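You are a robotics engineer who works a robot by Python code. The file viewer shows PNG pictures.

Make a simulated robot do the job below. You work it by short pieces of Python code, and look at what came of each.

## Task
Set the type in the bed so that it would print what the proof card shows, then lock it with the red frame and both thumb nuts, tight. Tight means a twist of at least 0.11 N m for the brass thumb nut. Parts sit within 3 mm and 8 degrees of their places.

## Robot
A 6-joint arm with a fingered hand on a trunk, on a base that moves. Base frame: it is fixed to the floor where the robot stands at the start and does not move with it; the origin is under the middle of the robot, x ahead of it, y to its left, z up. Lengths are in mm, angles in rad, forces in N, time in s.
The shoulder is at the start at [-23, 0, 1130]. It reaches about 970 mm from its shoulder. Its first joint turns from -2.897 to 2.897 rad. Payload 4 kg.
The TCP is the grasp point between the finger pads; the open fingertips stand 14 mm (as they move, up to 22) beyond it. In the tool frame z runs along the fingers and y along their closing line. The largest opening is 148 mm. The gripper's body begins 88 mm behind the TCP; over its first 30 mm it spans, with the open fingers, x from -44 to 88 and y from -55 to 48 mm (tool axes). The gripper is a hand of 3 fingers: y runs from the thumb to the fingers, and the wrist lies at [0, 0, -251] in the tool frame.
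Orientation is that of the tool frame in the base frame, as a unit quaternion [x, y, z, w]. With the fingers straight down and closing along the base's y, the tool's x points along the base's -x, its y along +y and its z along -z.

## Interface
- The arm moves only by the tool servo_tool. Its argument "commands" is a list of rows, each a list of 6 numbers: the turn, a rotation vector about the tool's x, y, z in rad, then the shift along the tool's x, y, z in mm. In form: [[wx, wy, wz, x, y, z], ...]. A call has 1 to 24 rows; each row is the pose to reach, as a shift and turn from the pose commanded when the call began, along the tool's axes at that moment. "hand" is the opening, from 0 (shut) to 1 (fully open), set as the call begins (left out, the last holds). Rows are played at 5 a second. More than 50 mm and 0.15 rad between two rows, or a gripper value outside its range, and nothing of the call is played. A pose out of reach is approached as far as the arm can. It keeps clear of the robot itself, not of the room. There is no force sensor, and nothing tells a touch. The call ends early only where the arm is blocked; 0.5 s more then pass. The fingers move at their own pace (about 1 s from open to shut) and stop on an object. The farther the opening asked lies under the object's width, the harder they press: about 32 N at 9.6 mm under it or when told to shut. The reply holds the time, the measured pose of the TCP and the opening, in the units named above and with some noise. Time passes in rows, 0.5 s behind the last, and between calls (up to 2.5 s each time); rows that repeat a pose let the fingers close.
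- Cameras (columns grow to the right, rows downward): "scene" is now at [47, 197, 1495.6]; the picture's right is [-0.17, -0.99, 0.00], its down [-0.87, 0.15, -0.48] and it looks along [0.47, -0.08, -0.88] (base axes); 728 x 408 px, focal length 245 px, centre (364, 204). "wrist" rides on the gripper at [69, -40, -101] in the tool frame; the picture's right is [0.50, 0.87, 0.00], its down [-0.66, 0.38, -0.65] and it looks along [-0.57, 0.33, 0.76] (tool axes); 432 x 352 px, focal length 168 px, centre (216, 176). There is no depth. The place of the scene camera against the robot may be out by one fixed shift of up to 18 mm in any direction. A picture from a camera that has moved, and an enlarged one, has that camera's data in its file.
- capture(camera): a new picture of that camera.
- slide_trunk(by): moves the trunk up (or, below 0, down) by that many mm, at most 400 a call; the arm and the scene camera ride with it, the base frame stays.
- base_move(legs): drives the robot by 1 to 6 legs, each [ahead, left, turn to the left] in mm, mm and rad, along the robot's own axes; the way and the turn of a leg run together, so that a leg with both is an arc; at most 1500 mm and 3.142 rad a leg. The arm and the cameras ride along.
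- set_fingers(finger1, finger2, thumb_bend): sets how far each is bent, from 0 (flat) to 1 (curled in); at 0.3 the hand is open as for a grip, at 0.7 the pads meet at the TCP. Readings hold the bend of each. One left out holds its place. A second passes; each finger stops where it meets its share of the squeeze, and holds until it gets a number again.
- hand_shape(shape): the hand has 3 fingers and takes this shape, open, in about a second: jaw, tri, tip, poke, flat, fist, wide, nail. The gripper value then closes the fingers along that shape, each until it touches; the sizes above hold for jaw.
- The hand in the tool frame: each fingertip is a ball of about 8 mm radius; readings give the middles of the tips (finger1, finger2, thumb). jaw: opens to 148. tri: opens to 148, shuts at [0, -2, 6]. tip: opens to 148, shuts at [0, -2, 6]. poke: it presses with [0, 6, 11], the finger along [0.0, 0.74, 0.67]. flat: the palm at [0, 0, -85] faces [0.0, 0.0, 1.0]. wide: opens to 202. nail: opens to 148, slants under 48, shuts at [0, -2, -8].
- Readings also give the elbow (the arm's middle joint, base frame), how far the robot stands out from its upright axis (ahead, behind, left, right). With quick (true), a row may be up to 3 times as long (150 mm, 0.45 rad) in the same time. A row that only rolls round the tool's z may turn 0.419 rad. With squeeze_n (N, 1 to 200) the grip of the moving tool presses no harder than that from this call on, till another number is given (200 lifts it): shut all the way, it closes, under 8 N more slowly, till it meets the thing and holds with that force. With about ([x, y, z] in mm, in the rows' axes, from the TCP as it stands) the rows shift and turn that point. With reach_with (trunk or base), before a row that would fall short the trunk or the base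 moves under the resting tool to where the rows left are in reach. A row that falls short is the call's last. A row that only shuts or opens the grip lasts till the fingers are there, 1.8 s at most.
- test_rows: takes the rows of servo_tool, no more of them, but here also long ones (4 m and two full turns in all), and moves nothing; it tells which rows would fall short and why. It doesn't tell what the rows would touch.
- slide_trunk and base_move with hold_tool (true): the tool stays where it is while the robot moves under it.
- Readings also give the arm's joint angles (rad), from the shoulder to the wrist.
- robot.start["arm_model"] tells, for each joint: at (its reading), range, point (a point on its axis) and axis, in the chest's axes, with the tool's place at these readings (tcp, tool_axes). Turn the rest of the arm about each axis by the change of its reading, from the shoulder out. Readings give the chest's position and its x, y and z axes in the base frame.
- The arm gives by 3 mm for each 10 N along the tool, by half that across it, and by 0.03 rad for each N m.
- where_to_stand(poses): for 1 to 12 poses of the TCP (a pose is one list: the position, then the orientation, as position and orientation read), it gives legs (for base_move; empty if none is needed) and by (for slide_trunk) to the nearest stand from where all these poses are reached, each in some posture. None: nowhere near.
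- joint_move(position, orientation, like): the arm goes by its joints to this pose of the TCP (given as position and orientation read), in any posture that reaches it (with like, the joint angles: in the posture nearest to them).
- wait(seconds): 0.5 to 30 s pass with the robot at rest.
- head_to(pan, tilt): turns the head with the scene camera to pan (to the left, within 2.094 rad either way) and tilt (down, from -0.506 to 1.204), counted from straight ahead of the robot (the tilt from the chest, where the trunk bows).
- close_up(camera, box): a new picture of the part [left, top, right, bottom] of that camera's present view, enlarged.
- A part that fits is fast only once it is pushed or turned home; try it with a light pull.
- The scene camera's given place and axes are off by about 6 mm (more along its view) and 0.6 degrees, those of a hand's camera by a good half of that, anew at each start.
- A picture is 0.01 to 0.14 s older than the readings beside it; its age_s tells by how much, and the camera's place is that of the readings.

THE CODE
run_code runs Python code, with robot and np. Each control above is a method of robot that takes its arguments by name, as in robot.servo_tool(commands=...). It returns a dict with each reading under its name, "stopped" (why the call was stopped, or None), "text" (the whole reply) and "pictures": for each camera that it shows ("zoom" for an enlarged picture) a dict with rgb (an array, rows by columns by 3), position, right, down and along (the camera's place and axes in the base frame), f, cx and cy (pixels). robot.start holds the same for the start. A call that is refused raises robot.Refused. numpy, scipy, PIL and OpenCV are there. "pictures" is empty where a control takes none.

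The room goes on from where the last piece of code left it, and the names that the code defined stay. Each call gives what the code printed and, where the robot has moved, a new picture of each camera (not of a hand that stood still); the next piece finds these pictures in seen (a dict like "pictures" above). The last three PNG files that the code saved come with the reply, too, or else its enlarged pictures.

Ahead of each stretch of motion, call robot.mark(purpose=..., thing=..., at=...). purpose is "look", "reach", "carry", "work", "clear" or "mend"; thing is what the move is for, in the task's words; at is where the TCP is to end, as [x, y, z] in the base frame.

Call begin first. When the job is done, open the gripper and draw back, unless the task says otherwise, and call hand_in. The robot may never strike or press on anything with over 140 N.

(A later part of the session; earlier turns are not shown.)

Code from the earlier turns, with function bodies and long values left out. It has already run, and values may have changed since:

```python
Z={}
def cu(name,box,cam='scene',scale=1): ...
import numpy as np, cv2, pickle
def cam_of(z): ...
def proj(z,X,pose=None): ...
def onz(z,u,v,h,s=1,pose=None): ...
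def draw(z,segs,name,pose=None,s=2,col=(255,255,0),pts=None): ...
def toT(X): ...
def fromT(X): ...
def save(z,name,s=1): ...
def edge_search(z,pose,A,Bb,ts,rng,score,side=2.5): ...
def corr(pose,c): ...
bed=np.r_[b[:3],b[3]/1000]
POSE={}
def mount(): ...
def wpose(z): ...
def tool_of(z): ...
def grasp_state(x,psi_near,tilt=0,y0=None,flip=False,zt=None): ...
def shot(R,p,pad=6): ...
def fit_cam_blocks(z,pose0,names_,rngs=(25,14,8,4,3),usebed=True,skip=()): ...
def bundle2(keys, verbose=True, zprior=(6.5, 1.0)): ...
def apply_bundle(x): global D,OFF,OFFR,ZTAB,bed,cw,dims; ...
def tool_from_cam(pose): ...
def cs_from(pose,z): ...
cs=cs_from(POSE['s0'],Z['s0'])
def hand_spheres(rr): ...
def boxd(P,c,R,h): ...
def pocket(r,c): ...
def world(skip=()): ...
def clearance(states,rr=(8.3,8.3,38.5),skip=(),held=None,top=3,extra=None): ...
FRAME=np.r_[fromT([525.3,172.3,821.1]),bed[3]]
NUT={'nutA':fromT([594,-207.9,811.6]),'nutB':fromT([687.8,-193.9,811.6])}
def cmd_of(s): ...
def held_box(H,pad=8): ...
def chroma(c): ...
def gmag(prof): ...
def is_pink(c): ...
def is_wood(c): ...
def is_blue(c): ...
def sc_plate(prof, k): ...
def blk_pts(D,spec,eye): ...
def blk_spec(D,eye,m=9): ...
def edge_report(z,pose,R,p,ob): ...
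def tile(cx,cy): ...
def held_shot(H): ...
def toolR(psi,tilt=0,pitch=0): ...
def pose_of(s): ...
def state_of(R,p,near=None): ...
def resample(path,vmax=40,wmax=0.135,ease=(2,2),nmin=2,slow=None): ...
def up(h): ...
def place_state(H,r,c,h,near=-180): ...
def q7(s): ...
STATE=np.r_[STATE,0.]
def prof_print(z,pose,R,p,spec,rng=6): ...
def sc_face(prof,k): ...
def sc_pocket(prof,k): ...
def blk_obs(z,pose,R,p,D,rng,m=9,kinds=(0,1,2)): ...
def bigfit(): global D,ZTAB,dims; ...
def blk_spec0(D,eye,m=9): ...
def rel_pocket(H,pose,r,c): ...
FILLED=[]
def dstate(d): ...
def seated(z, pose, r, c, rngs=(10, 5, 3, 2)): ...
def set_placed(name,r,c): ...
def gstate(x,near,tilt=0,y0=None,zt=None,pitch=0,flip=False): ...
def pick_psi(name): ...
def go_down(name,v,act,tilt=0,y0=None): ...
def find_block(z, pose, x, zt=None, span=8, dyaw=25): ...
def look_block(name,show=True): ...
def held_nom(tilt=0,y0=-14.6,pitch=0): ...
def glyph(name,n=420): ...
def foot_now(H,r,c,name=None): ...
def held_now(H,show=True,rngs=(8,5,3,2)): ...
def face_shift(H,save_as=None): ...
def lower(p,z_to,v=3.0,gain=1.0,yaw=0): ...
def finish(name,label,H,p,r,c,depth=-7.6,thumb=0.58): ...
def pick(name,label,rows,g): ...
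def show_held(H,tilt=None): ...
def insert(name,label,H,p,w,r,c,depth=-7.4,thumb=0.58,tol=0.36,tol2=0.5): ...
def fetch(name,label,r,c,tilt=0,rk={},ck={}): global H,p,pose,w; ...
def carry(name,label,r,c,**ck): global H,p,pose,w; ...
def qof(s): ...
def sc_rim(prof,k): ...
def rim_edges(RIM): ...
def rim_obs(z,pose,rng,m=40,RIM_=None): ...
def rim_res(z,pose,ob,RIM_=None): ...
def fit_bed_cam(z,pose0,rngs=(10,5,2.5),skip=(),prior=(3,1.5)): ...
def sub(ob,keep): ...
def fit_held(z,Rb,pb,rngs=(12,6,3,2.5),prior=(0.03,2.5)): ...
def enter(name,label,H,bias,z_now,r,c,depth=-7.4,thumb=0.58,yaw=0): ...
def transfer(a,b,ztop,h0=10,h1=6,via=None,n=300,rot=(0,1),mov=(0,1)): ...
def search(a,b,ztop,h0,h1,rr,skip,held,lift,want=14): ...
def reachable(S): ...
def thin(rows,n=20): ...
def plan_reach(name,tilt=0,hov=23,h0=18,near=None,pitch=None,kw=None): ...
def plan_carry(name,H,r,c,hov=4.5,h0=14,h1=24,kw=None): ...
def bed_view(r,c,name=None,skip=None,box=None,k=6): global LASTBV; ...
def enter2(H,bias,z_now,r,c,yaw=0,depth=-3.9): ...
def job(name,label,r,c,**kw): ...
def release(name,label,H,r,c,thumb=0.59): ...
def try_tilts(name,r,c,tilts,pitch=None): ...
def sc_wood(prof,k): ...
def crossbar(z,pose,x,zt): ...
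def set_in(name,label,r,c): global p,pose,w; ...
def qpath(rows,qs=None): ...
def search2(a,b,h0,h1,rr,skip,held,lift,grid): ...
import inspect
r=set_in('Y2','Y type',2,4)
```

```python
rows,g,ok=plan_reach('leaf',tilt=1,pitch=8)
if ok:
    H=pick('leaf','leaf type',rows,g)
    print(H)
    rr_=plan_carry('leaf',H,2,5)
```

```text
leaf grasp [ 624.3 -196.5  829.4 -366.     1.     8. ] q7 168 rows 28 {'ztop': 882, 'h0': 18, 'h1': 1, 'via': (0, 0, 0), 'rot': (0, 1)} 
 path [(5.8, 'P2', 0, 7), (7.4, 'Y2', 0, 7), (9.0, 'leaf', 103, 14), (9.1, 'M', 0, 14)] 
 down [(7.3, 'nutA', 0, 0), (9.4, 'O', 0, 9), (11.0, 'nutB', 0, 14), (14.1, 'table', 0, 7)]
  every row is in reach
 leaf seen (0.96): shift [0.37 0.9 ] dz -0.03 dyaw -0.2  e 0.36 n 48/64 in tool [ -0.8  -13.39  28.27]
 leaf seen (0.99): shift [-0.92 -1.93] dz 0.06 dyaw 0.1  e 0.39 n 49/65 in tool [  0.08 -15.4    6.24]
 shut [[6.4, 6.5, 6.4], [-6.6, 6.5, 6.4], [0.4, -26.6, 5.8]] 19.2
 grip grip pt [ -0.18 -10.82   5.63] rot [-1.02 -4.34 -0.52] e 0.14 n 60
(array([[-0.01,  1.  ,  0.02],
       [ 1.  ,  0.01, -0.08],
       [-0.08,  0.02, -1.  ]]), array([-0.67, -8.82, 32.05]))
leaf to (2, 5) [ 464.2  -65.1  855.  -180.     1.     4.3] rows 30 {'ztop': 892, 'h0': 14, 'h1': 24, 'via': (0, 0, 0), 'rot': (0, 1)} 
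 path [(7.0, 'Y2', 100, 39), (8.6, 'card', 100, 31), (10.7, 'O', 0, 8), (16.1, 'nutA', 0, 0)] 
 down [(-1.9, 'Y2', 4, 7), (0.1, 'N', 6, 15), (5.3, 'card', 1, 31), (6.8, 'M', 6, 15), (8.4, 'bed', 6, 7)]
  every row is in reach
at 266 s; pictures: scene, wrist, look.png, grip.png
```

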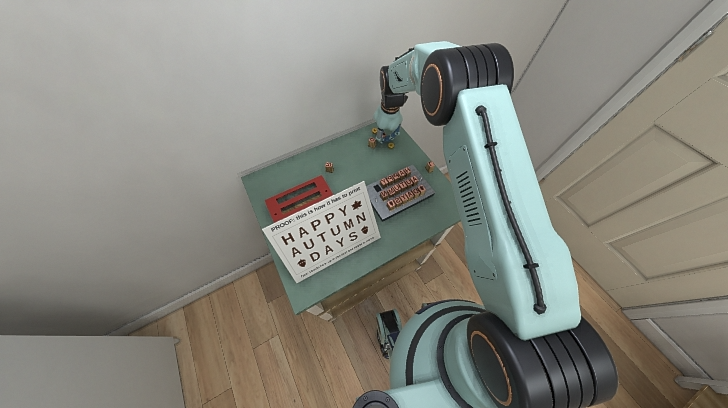

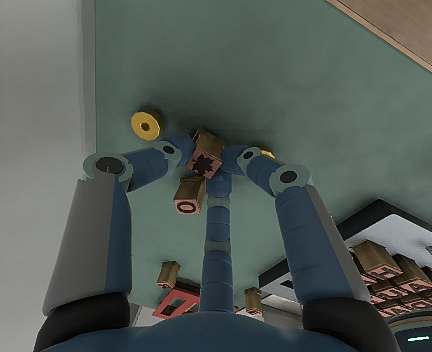

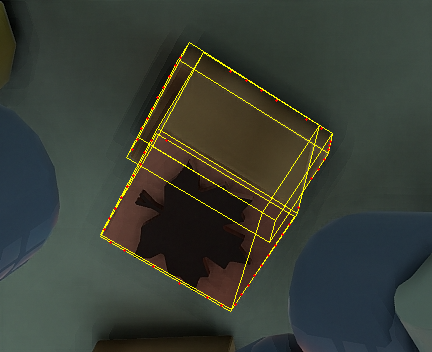

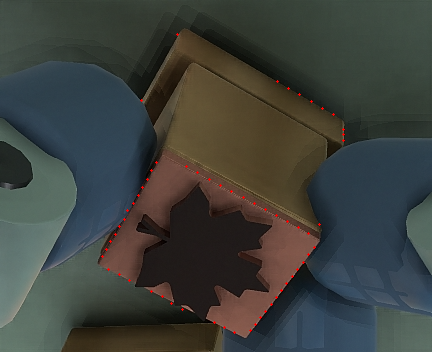

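```python
zn=cu('nutB_top',[122,103,170,143],'wrist',2); POSE['nutB_top']=wpose(zn)
zb=cu('bed17',[362,158,442,226],'scene',2)
zb2=cu('bed17w',[330,190,432,300],'wrist',2)
```

```text
nutB_top 8.80 times; it has an f, cx and cy of its own 1479.1 832.0 642.4
bed17 6.00 times; it has an f, cx and cy of its own 1472.5 136.0 276.0
bed17w 3.20 times; it has an f, cx and cy of its own 537.9 -259.2 -44.8
at 266 s; pictures: nutB_top.png, bed17.png, bed17w.png
```

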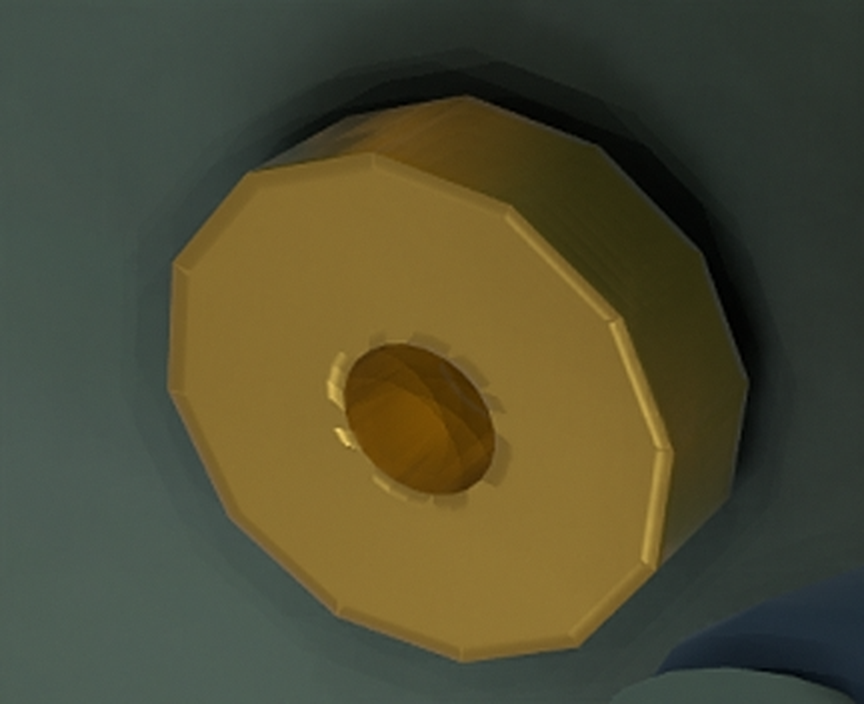

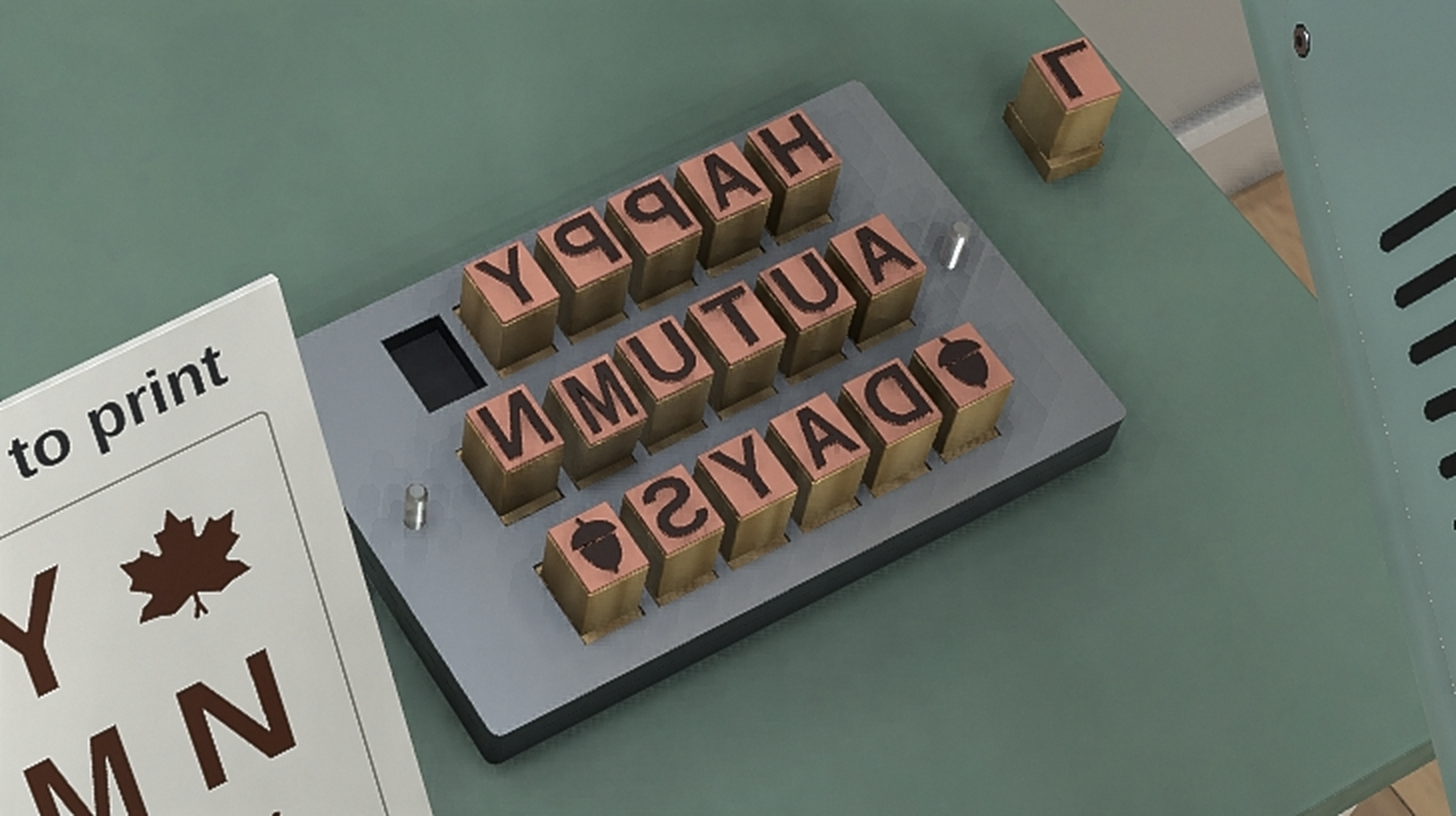

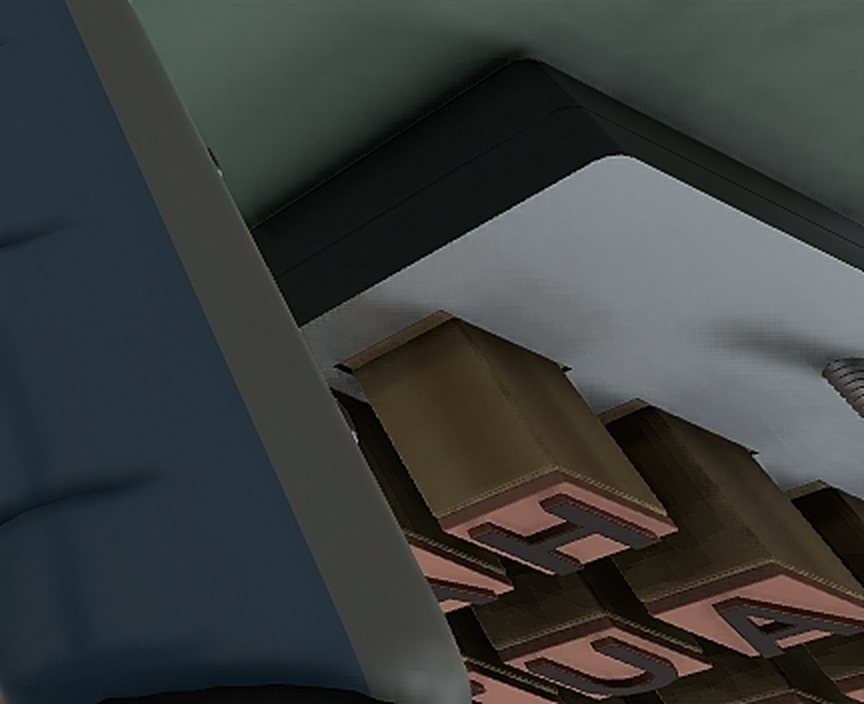

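```python
import cv2
from PIL import Image
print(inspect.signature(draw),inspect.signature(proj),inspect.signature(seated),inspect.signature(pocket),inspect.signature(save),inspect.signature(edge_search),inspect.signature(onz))
print(bed, pocket(1,4))
z=cu('bedM',[382,183,410,205],'scene',2)
print(type(POSE['m11']), POSE['m11'])
```

```text
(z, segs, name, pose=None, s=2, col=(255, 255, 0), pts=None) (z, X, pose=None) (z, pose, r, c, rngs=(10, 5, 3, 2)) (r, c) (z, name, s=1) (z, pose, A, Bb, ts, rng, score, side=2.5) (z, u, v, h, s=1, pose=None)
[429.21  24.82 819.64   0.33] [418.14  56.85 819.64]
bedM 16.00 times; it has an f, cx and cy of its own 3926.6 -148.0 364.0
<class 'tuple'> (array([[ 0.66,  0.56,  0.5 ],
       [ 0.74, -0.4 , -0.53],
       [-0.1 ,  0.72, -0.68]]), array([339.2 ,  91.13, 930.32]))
at 266 s; pictures: bedM.png
```

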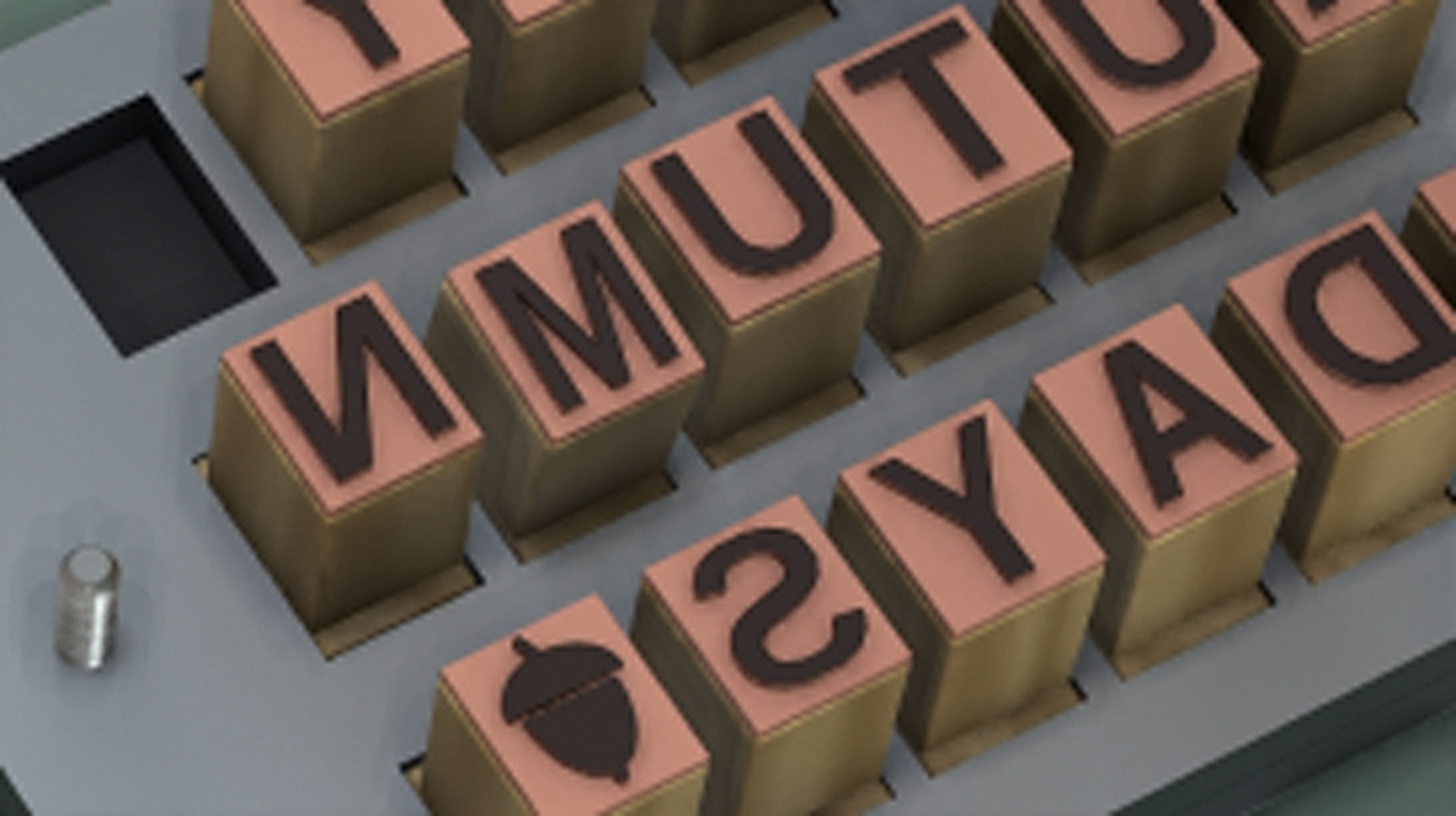

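```python
def bedR():
    a=bed[3]; return np.array([[np.cos(a),-np.sin(a),0],[np.sin(a),np.cos(a),0],[0,0,1]])
def frombed(p): return np.asarray(p,float)@bedR().T+bed[:3]
def tobed(p): return (np.asarray(p,float)-bed[:3])@bedR()
print(tobed(pocket(1,4)),tobed(pocket(0,0)))
from scipy.ndimage import map_coordinates
from scipy.optimize import least_squares
def pinkness(rgb):
    r=rgb.astype(float); return (r[...,0]-r[...,1])-(0.0*(r[...,1]-r[...,2]))+0.8*(r[...,2]-0.6*r[...,1])
def tops_fit(z,pose,cells,ztop=24.4,show=None):
    img=z['rgb'].astype(float)
    out={}
    allpts=[]
    for (r,c) in cells:
        p0=tobed(pocket(r,c))
        x=np.zeros(3)
        def corners(x):
            cs_=np.array([[-10.45,-8.95],[10.45,-8.95],[10.45,8.95],[-10.45,8.95]])
            ca,sa=np.cos(x[2]),np.sin(x[2])
            q=cs_@np.array([[ca,sa],[-sa,ca]])+x[:2]+p0[:2]
            return proj(z,frombed(np.c_[q,np.full(4,ztop)]),pose)
        ok=True
        for rng in (12,6,4):
            C=corners(x); obs=[]
            cen=C.mean(0)
            for i in range(4):
                A,Bb=C[i],C[(i+1)%4]
                t=(Bb-A)/np.linalg.norm(Bb-A); n=np.array([t[1],-t[0]])
                if n@(A-cen)<0: n=-n
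                for s in np.linspace(0.15,0.85,9):
                    P=A+(Bb-A)*s
                    d=np.arange(-rng,rng+.01,0.25)*z['f']/1472
                    pts=P+d[:,None]*n
                    v=np.stack([map_coordinates(img[...,k],[pts[:,1]-.5,pts[:,0]-.5],order=1) for k in range(3)],1)
                    sc=v[:,0]+v[:,2]-1.2*v[:,1]
                    gr=-np.gradient(sc)
                    k=np.argmax(gr)
                    if 1<k<len(d)-2 and sc[max(0,k-6)]>95:
                        w=np.clip(gr[max(0,k-4):k+5],0,None); dd=(w*d[max(0,k-4):k+5]).sum()/w.sum()
                        obs.append((i,P+dd*n))
            if len(obs)<14: ok=False;break
            def res(x):
                C=corners(x); e=[]
                for i,P in obs:
                    A,Bb=C[i],C[(i+1)%4]; t=(Bb-A)/np.linalg.norm(Bb-A)
                    e.append((P-A)@np.array([t[1],-t[0]]))
                return np.array(e)
            x=least_squares(res,x,loss='soft_l1',f_scale=0.5).x
        if ok:
            out[(r,c)]=(x[0],x[1],np.degrees(x[2]),len(obs)); allpts+= [P for i,P in obs]
    return out,allpts
zb=Z['bed17']; pb=corr(cam_of(zb),cs)
o,pts=tops_fit(zb,pb,FILLED)
for k,v in o.items(): print(k,np.round(v,2))
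```

```text
[ 0.   33.89  0.  ] [-39.99 -56.48   0.  ]
(0, 0) [-0.63 -0.35  0.71 34.  ]
(0, 1) [-0.96 -0.15  0.55 33.  ]
(0, 2) [-0.61  0.02  0.51 34.  ]
(0, 3) [-0.74 -0.2  -0.34 34.  ]
(0, 4) [-0.78 -0.42  0.37 34.  ]
(0, 5) [-0.77 -0.14  0.02 35.  ]
(1, 0) [-0.69 -0.4   0.34 35.  ]
(1, 1) [-0.6  -0.24 -0.13 35.  ]
(1, 2) [-0.54 -0.45  0.16 35.  ]
(1, 3) [-0.61 -0.41 -0.04 35.  ]
(1, 4) [-3.18 -0.99 -1.9  35.  ]
(1, 5) [-0.03  0.17  0.77 34.  ]
(2, 0) [-0.09 -0.45  0.42 31.  ]
(2, 1) [-0.38 -0.22 -1.02 33.  ]
(2, 2) [-0.61 -0.1   0.17 36.  ]
(2, 3) [-0.63 -0.36  0.25 35.  ]
(2, 4) [-0.5   0.01  0.86 36.  ]
at 266 s; pictures: none, as the robot has not moved
```

```python
print(list(Z.keys()))
zc=Z['card_chk']; pc=corr(cam_of(zc),cs)
o,pts=tops_fit(zc,pc,[(1,4),(1,5),(1,3),(0,5),(0,4)])
for k,v in o.items(): print(k,np.round(v,2))
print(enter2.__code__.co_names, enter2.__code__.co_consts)
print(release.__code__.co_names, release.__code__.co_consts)
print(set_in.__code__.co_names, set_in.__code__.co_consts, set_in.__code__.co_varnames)
im=Image.fromarray(zc['rgb'][0:140,560:728]).resize((168*6,140*6),Image.BICUBIC); im.save('m_then.png')
```

```text
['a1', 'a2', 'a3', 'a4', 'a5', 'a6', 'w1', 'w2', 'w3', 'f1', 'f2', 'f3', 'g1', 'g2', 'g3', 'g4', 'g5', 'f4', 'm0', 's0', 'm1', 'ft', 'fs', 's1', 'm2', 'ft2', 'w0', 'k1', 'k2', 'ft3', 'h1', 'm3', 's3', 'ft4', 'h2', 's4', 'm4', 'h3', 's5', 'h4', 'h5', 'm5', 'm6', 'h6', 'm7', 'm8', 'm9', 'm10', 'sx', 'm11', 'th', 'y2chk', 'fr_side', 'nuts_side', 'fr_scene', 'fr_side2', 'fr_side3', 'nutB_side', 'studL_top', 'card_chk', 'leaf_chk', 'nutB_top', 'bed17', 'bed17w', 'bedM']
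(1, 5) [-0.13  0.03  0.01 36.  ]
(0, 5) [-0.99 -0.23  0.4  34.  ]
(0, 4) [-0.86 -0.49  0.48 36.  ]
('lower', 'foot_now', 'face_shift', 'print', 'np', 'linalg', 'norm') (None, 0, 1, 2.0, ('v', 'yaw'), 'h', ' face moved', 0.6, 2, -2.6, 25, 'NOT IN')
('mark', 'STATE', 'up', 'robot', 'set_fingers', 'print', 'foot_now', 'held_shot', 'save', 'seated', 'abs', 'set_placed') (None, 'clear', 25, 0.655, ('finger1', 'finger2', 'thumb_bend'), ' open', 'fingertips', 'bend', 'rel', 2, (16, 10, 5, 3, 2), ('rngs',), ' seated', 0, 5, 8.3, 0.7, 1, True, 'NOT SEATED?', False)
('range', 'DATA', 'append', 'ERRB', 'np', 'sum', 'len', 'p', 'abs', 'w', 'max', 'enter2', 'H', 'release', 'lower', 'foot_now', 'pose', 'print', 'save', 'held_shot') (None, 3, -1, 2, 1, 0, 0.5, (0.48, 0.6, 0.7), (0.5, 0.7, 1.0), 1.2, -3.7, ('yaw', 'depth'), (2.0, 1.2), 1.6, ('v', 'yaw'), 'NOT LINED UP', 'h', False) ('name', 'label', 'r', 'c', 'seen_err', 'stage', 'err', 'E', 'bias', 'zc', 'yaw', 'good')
at 266 s; pictures: m_then.png
```

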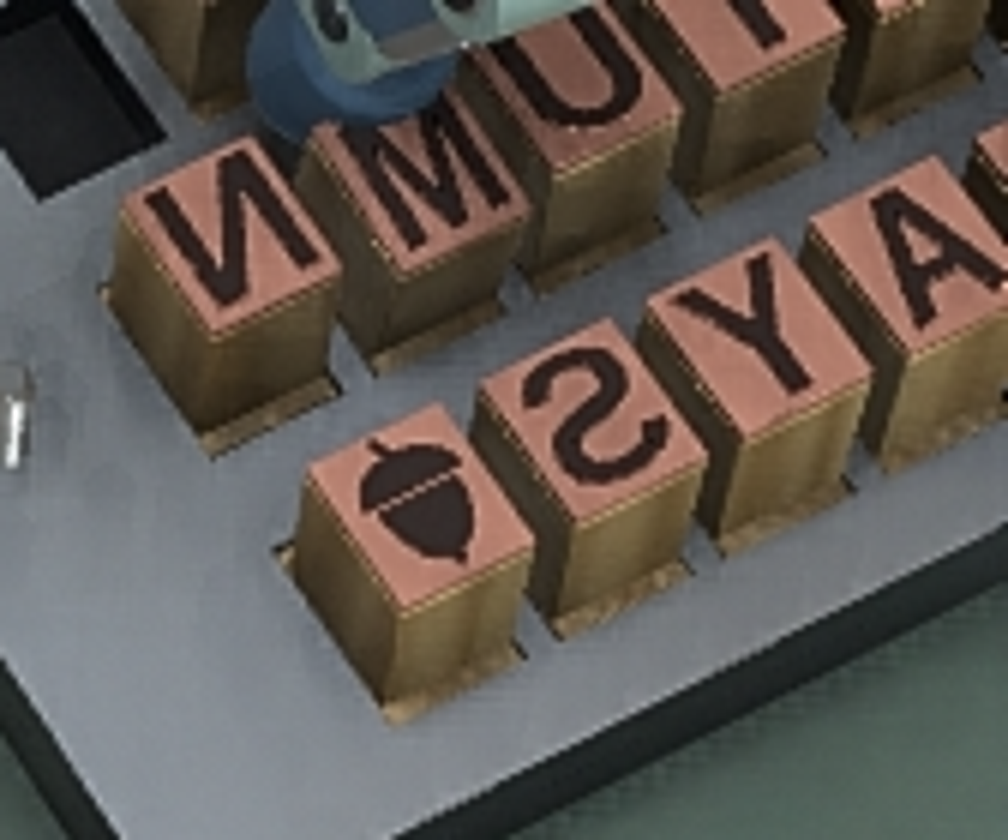

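```python
cc=list(set_in.__code__.co_consts); cc[cc.index(-3.7)]=-3.0
set_in.__code__=set_in.__code__.replace(co_consts=tuple(cc))
cc=list(enter2.__code__.co_consts); cc[cc.index(-2.6)]=-2.2
enter2.__code__=enter2.__code__.replace(co_consts=tuple(cc))
release.__defaults__=(0.588,)
r=carry('leaf','leaf type',2,5); print(r)
```

```text
leaf to (2, 5) [ 464.2  -65.1  855.  -180.     1.     4.3] rows 30 {'ztop': 892, 'h0': 14, 'h1': 24, 'via': (0, 0, 0), 'rot': (0, 1)} 
 path [(7.0, 'Y2', 100, 39), (8.6, 'card', 100, 31), (10.7, 'O', 0, 8), (16.1, 'nutA', 0, 0)] 
 down [(-1.9, 'Y2', 4, 7), (0.1, 'N', 6, 15), (5.3, 'card', 1, 31), (6.8, 'M', 6, 15), (8.4, 'bed', 6, 7)]
  every row is in reach
 held grip pt [ -0.39 -11.12   6.05] rot [-0.7  -3.71 -0.52] e 0.14 n 71 [13, 9]
 weak bed fit [0.95 0.94 0.79 0.18 0.15 0.07]
 bed n 84 e 0.02 err [ 0.07 -0.39  0.6   0.16  0.15  0.11] foot [-0.76 -1.14  4.33] [0.46 0.73 0.15]
True
at 272 s; pictures: scene, wrist, h.png
```

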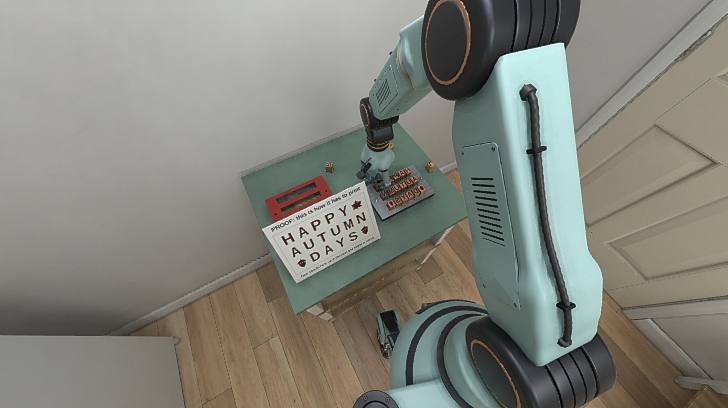

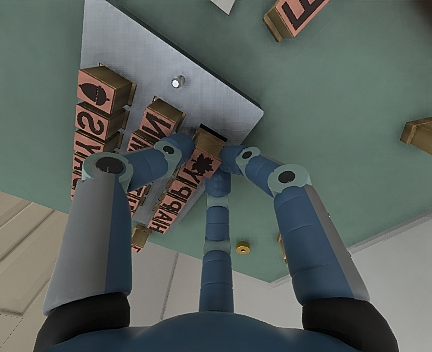

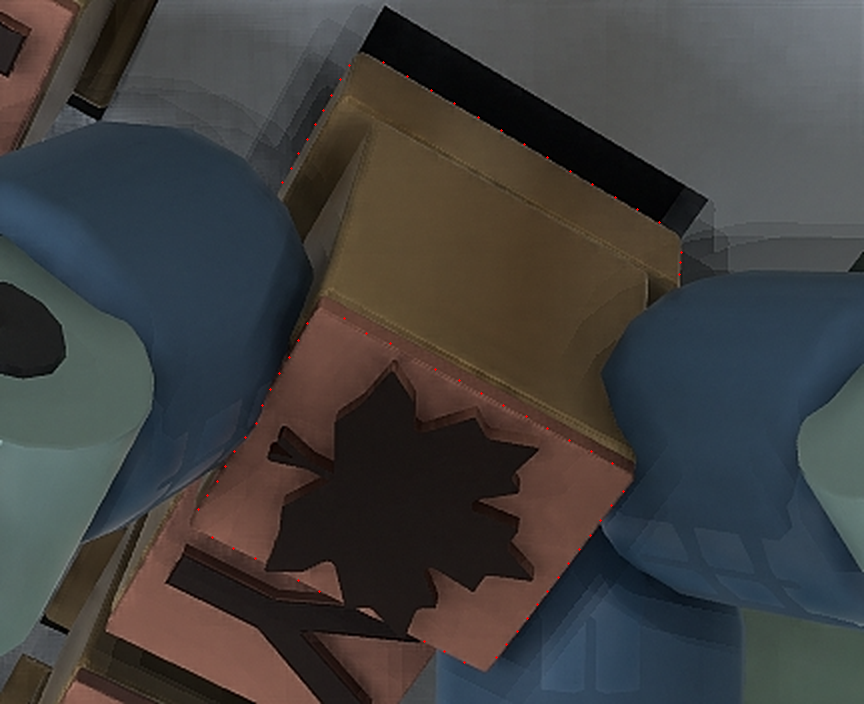

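```python
r=set_in('leaf','leaf type',2,5); print(r)
z=cu('leaf_in',[350,160,410,205],'scene',2)
```

```text
weak bed fit [0.91 0.93 0.76 0.18 0.14 0.08]
 bed n 88 e 0.03 err [0.1  0.5  1.73 0.13 0.13 0.08] foot [-0.13  0.26  3.22] [0.44 0.71 0.12]
 weak bed fit [0.91 1.   0.75 0.19 0.15 0.11]
 bed n 74 e 0.02 err [0.16 0.71 0.76 0.11 0.07 0.12] foot [ 0.03  0.25 -2.73] [0.38 0.75 0.1 ]
 face moved [-0.03  0.02] 42
 open [[12.7, 8.6, 6.9], [-14.0, 9.8, 6.0], [0.3, -30.9, 6.2]] [0.65, 0.65, 0.58]
 weak bed fit [0.91 2.14 1.2  0.41 0.18 0.28]
 bed n 74 e 0.02 err [0.09 0.72 0.76 0.11 0.08 0.12] foot [-0.05  0.26 -2.74] [0.39 0.75 0.1 ]
 seated [-0.75 -0.26  0.25  0.02 -0.61 -8.77] 47 0.14
True
leaf_in 9.07 times; it has an f, cx and cy of its own 2225.1 218.9 398.9
at 275 s; pictures: scene, wrist, h.png, rel.png, leaf_in.png
```

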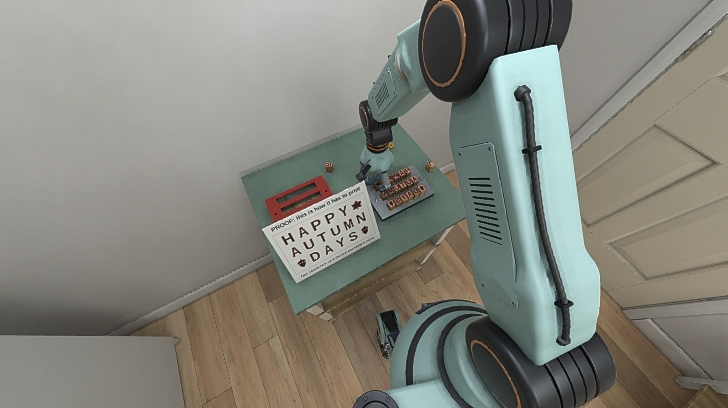

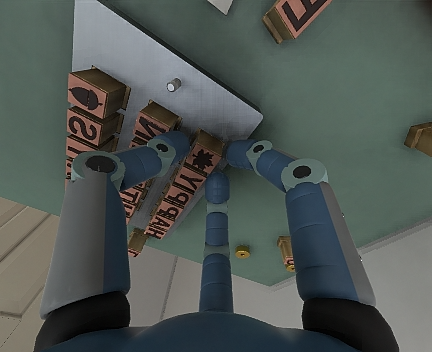

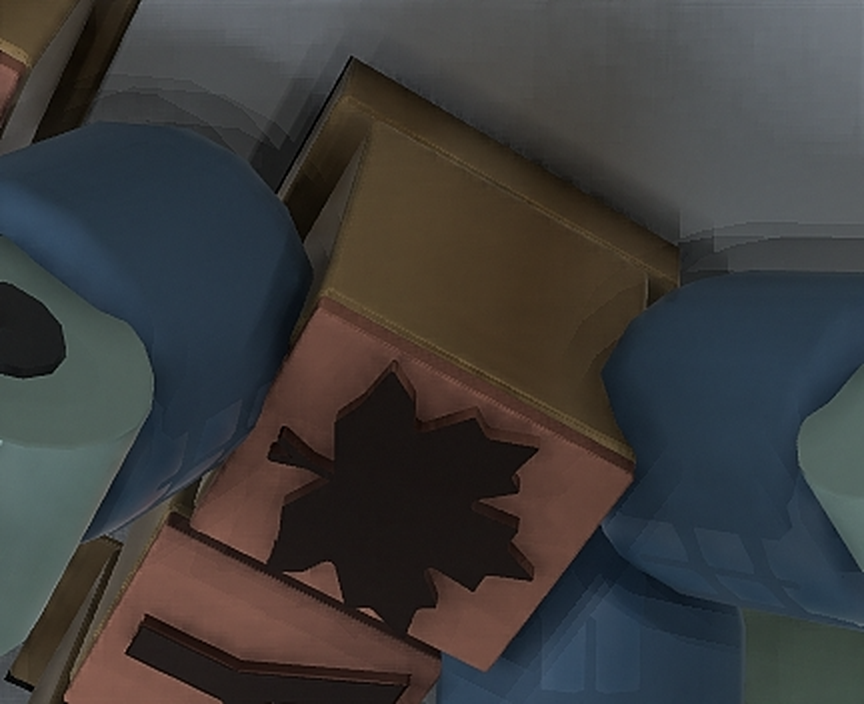

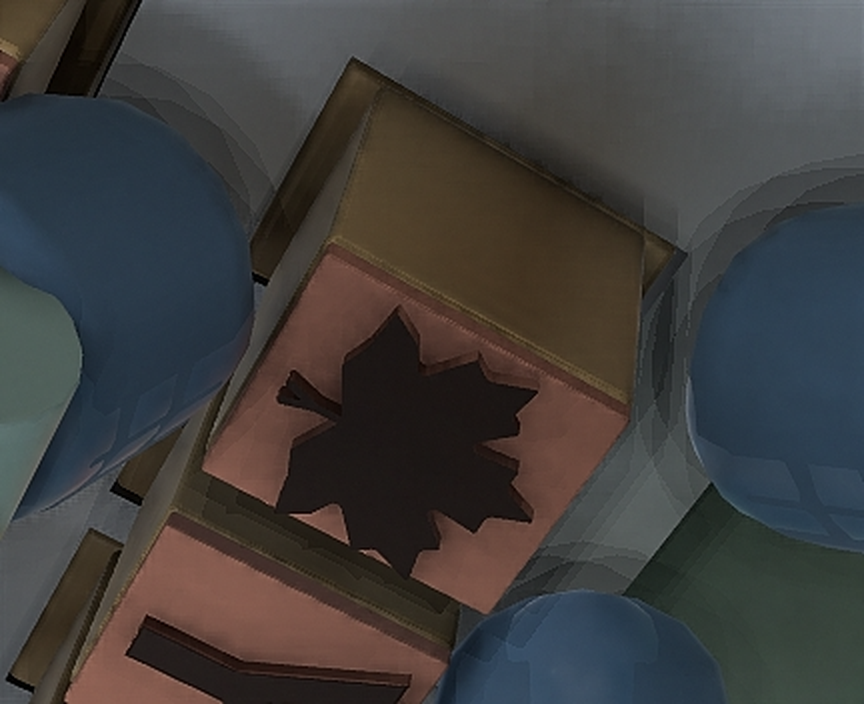

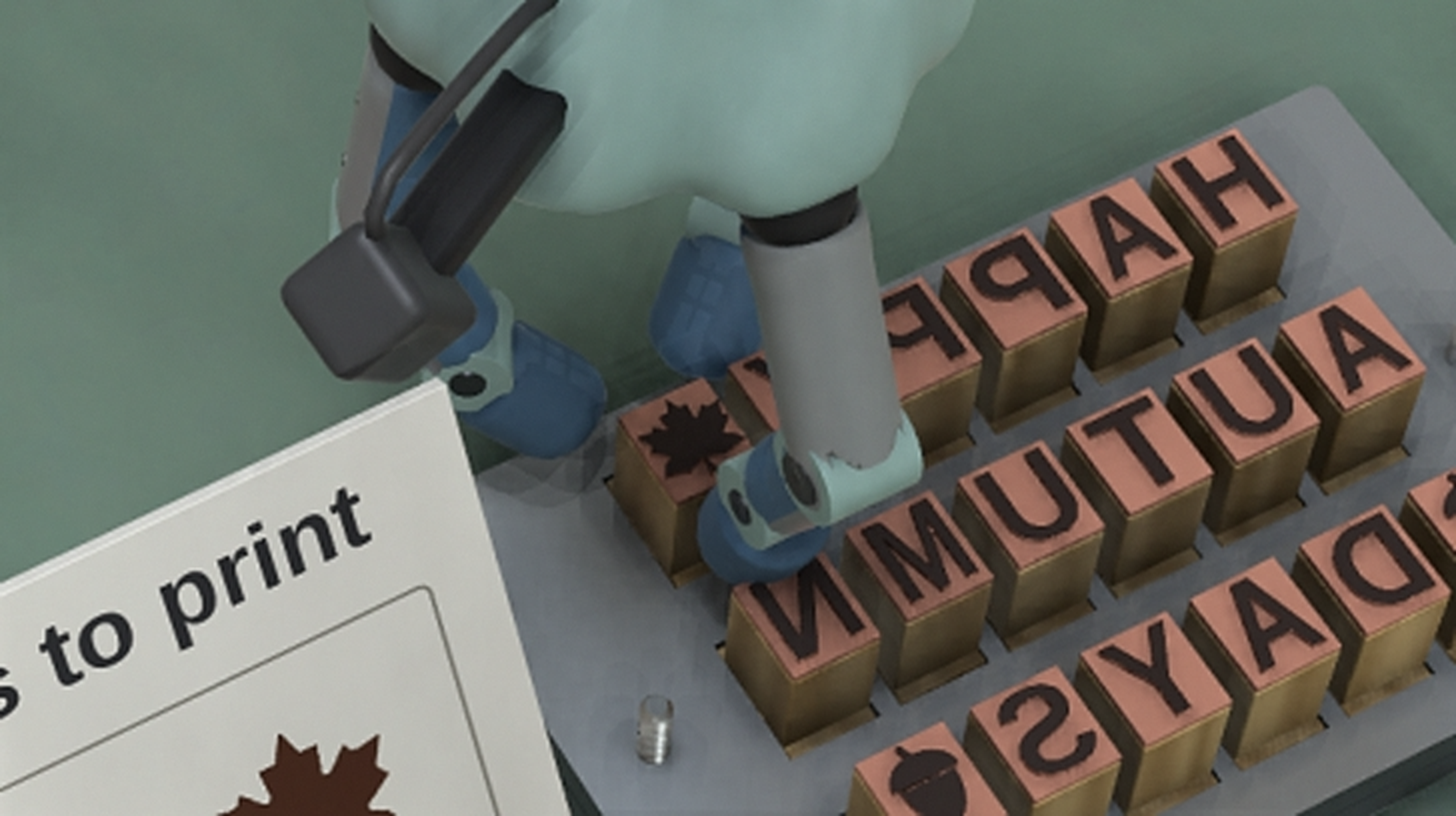

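```python
zb=Z['leaf_in']; pb=corr(cam_of(zb),cs)
o,pts=tops_fit(zb,pb,[(1,c) for c in range(6)]+[(2,0),(2,1),(2,2),(2,5),(0,3),(0,4)])
for k,v in o.items(): print(k,np.round(v,2))
print(STATE, robot.start.keys())
```

```text
(1, 0) [-0.64 -0.25  0.07 35.  ]
(1, 1) [-0.51 -0.1   0.13 35.  ]
(1, 2) [-0.42 -0.31  0.22 33.  ]
(1, 3) [-0.52 -0.3  -0.07 34.  ]
(1, 4) [ 0.08  0.01  0.33 20.  ]
(1, 5) [-0.37  0.14 -0.27 20.  ]
(2, 0) [-0.19 -0.28  0.11 35.  ]
(2, 1) [-0.28 -0.09 -0.85 35.  ]
(2, 2) [-0.35  0.03  0.52 28.  ]
(0, 3) [-0.71 -0.03  0.09 36.  ]
(0, 4) [-0.74 -0.28  0.48 33.  ]
[ 464.94  -64.84  847.82 -179.97    1.04    4.33] dict_keys(['stopped', 'text', 'clock', 'position', 'orientation', 'finger_gap', 'shape', 'bend', 'fingertips', 'joint angles', 'elbow', 'trunk travel left (down, up)', 'robot x, y, heading', 'stands out', 'chest position', 'chest axes', 'head pan, tilt', 'pictures', 'arm_model'])
at 275 s; pictures: none, as the robot has not moved
```

```python
print(FRAME, NUT)
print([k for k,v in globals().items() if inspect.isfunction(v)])
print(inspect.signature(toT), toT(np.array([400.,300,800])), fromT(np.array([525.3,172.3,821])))
def red_edges(z,pose,segs,rng,step=6.0,mask=None,minred=1.5):
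    """segs: list of (A,B) 3D with red face on the left seen from above. returns (seg idx, pixel)"""
    img=z['rgb'].astype(float); Hh,Ww=img.shape[:2]; obs=[]
    for i,(A,Bb) in enumerate(segs):
        L=np.linalg.norm(Bb-A); t3=(Bb-A)/L; n3=np.cross(t3,[0,0,1.])
        ss=np.arange(2.0,L-1.9,step) if L>6 else [L/2]
        for s in ss:
            P3=A+t3*s
            if (P3-pose[1])@pose[0][:,2]<15: continue
            P,Pt,Pn=proj(z,np.array([P3,P3+t3*.5,P3+n3*.5]),pose)
            t=(Pt-P); t/=np.linalg.norm(t); n=np.array([t[1],-t[0]])
            if n@(Pn-P)<0: n=-n
            d=np.arange(-rng-3,rng+3.01,0.25)
            pts=P+d[:,None]*n
            if pts.min()<2 or pts[:,0].max()>Ww-2 or pts[:,1].max()>Hh-2: continue
            v=np.mean([np.stack([map_coordinates(img[...,k],[pts[:,1]-.5+t[1]*o,pts[:,0]-.5+t[0]*o],order=1) for k in range(3)],1) for o in (-1.5,0,1.5)],0)
            c0=v[:6].mean(0)
            if not(c0[0]>minred*c0[1] and c0[0]>minred*c0[2] and c0[0]>55 and c0[2]>0.7*c0[1] and c0[0]>1.9*c0[1]): continue
            dist=np.linalg.norm(v-c0,axis=1)
            ks=np.where(dist>16)[0]
            if len(ks)==0 or ks[0]<8 or ks[0]>len(d)-10: continue
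            k=ks[0]; lev=dist[k:k+12].max()/2
            k2=np.where(dist>lev)[0][0]
            dd=d[k2-1]+0.25*(lev-dist[k2-1])/(dist[k2]-dist[k2-1])
            obs.append((i,P+dd*n))
    return obs
def seg_res(z,pose,segs,obs):
    Rc,pc=pose; out=[]
    if not obs: return np.zeros(0)
    I=np.array([o[0] for o in obs]); P=np.array([o[1] for o in obs])
    A=np.array([s[0] for s in segs])[I]; Bb=np.array([s[1] for s in segs])[I]
    N=np.cross(A-pc,Bb-pc)@Rc
    r=np.c_[(P[:,0]-z['cx'])/z['f'],(P[:,1]-z['cy'])/z['f'],np.ones(len(P))]
    return (N*r).sum(1)/np.linalg.norm(N[:,:2],axis=1)*z['f']
def frame_local(W=130,L=200,sw=22,sl=133,pitch=40,rc=3):
    S=[]
    a,b=W/2,L/2
    S+=[([a,-b+rc],[a,b-rc]),([a-rc,b],[-a+rc,b]),([-a,b-rc],[-a,-b+rc]),([-a+rc,-b],[a-rc,-b])]
    for k in (-1,0,1):
        x0=k*pitch; a,b=sw/2,sl/2
        S+=[([x0+a,b],[x0+a,-b]),([x0-a,b],[x0+a,b]),([x0-a,-b],[x0-a,b]),([x0+a,-b],[x0-a,-b])]
    return np.array(S,float)
def frame_segs(x,**d):
    S=frame_local(**d); ca,sa=np.cos(x[3]),np.sin(x[3])
    q=S@np.array([[ca,sa],[-sa,ca]])+x[:2]
    return [(np.r_[s[0],x[2]],np.r_[s[1],x[2]]) for s in q]
zs=Z['fr_scene']; ps=corr(cam_of(zs),cs)
print(ps[0][:,2], zs['along'])
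views=[(zs,ps,1.0)]+[(Z[k],wpose(Z[k]),0.3) for k in ('fr_side','fr_side2','fr_side3')]
x=np.r_[fromT(np.array([525.3,172.3,821]))[:2],821,np.radians(19.6),130,200,22,133,40]
def sg(x): return frame_segs(x[:4],W=x[4],L=x[5],sw=x[6],sl=x[7],pitch=x[8])
for rng in (14,8,4):
    O=[red_edges(z,p,sg(x),rng,step=4) for z,p,w in views]
    f=lambda x: np.concatenate([w*seg_res(z,p,sg(x),o) for (z,p,w),o in zip(views,O)])
    r=least_squares(f,x,loss='soft_l1',f_scale=0.4); x=r.x
    print([len(o) for o in O],np.round(x,2),np.degrees(x[3]),[np.round(np.std(seg_res(z,p,sg(x),o)),2) for (z,p,w),o in zip(views,O)])
print(toT(x[:3]))
XF=x.copy()
```

```text
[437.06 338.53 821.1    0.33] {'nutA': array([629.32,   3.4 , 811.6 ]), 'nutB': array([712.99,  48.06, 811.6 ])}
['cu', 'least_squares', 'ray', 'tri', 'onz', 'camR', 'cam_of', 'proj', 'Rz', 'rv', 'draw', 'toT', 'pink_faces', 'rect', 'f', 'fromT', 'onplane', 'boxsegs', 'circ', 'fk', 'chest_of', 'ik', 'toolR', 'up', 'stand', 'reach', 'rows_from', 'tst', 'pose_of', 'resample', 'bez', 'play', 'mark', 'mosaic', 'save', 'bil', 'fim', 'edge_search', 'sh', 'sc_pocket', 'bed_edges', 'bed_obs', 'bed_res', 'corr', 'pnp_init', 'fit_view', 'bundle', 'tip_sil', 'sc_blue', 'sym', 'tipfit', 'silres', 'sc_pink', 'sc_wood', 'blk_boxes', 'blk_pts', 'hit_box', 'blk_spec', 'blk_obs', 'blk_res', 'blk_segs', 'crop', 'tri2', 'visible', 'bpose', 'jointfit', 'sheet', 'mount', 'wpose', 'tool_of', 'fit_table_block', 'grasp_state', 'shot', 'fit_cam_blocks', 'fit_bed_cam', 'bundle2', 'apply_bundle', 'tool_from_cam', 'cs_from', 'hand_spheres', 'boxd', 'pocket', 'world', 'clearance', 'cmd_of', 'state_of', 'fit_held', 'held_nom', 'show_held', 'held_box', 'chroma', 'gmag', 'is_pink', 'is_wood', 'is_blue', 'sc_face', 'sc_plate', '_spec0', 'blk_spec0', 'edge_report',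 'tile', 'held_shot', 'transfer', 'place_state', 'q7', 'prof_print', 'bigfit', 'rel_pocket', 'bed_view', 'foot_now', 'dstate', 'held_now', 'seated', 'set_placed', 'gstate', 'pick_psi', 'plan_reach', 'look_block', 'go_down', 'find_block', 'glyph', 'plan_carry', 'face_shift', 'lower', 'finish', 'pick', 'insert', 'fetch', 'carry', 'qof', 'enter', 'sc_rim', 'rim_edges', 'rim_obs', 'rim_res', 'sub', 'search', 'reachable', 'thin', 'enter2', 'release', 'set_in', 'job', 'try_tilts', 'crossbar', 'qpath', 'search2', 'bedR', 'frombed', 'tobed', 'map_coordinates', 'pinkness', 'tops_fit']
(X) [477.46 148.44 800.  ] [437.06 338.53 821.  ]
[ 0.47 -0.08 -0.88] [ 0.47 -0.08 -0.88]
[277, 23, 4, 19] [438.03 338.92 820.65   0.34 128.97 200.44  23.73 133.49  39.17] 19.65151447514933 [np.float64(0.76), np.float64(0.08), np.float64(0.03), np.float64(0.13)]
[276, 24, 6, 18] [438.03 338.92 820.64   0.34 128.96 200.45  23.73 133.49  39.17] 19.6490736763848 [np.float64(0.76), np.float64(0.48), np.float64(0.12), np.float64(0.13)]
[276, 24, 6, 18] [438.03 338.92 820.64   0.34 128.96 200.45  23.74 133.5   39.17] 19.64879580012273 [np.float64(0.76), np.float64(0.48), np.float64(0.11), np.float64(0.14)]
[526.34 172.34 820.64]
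at 275 s; pictures: none, as the robot has not moved
```

```python
def loc_edges(z,p,obs,x):
    ca,sa=np.cos(x[3]),np.sin(x[3]); out={}
    for i,P in obs:
        d=p[0]@np.array([(P[0]-z['cx'])/z['f'],(P[1]-z['cy'])/z['f'],1]); X=p[1]+d*(x[2]-p[1][2])/d[2]
        q=X[:2]-x[:2]; out.setdefault(i,[]).append([q[0]*ca+q[1]*sa,-q[0]*sa+q[1]*ca])
    return {k:np.array(v) for k,v in out.items()}
for (z,p,w),o in zip(views,O):
    print('view')
    for k,v in loc_edges(z,p,o,XF).items():
        ax=0 if k%2==0 else 1
        print('  ',k,len(v),'xy'[ax],np.round(np.median(v[:,ax]),2),'sd',np.round(v[:,ax].std(),2),'range',np.round(v[:,1-ax].min()),np.round(v[:,1-ax].max()), 'slope',np.round(np.polyfit(v[:,1-ax],v[:,ax],1)[0]*100,2) if len(v)>3 else '')
for k in ('a3','a4','a1','a2'):
    z=Z[k]; print(k,z['rgb'].shape,z['f'],z['cx'],z['cy'])
save(Z['a3'],'t_a3',2); save(Z['a4'],'t_a4',2)
```

```text
view
   0 48 x 64.49 sd 0.03 range -95.0 93.0 slope 0.02
   1 22 y 100.24 sd 0.02 range -24.0 60.0 slope 0.01
   3 21 y -100.23 sd 0.04 range -23.0 57.0 slope 0.08
   4 33 x -26.87 sd 0.08 range -63.0 65.0 slope -0.2
   8 33 x 10.95 sd 0.03 range -63.0 65.0 slope 0.02
   9 5 y 66.66 sd 0.11 range -10.0 6.0 slope -1.7
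   10 33 x -12.27 sd 0.04 range -65.0 63.0 slope 0.02
   11 5 y -66.81 sd 0.07 range -6.0 10.0 slope -1.09
   12 33 x 51.06 sd 0.03 range -63.0 65.0 slope 0.01
   13 5 y 66.78 sd 0.09 range 30.0 46.0 slope -1.34
   14 33 x 27.82 sd 0.04 range -65.0 63.0 slope 0.01
   15 5 y -66.69 sd 0.11 range 33.0 49.0 slope -0.48
view
   0 11 x 64.47 sd 0.02 range -95.0 -55.0 slope -0.09
   3 12 y -100.22 sd 0.02 range 12.0 56.0 slope 0.12
   15 1 y -67.22 sd 0.0 range 49.0 49.0 slope 
view
   0 5 x 64.45 sd 0.01 range -67.0 -51.0 slope -0.12
   12 1 x 51.13 sd 0.0 range -63.0 -63.0 slope 
view
   0 6 x 64.5 sd 0.01 range -95.0 -75.0 slope -0.14
   3 12 y -100.2 sd 0.02 range 12.0 56.0 slope 0.11
a3 (408, 728, 3) 1472.5 685.0 354.0
a4 (408, 728, 3) 1472.5 625.0 114.0
a1 (408, 728, 3) 1472.5 355.0 576.0
a2 (408, 728, 3) 1472.5 85.0 294.0
at 275 s; pictures: t_a3.png, t_a4.png
```

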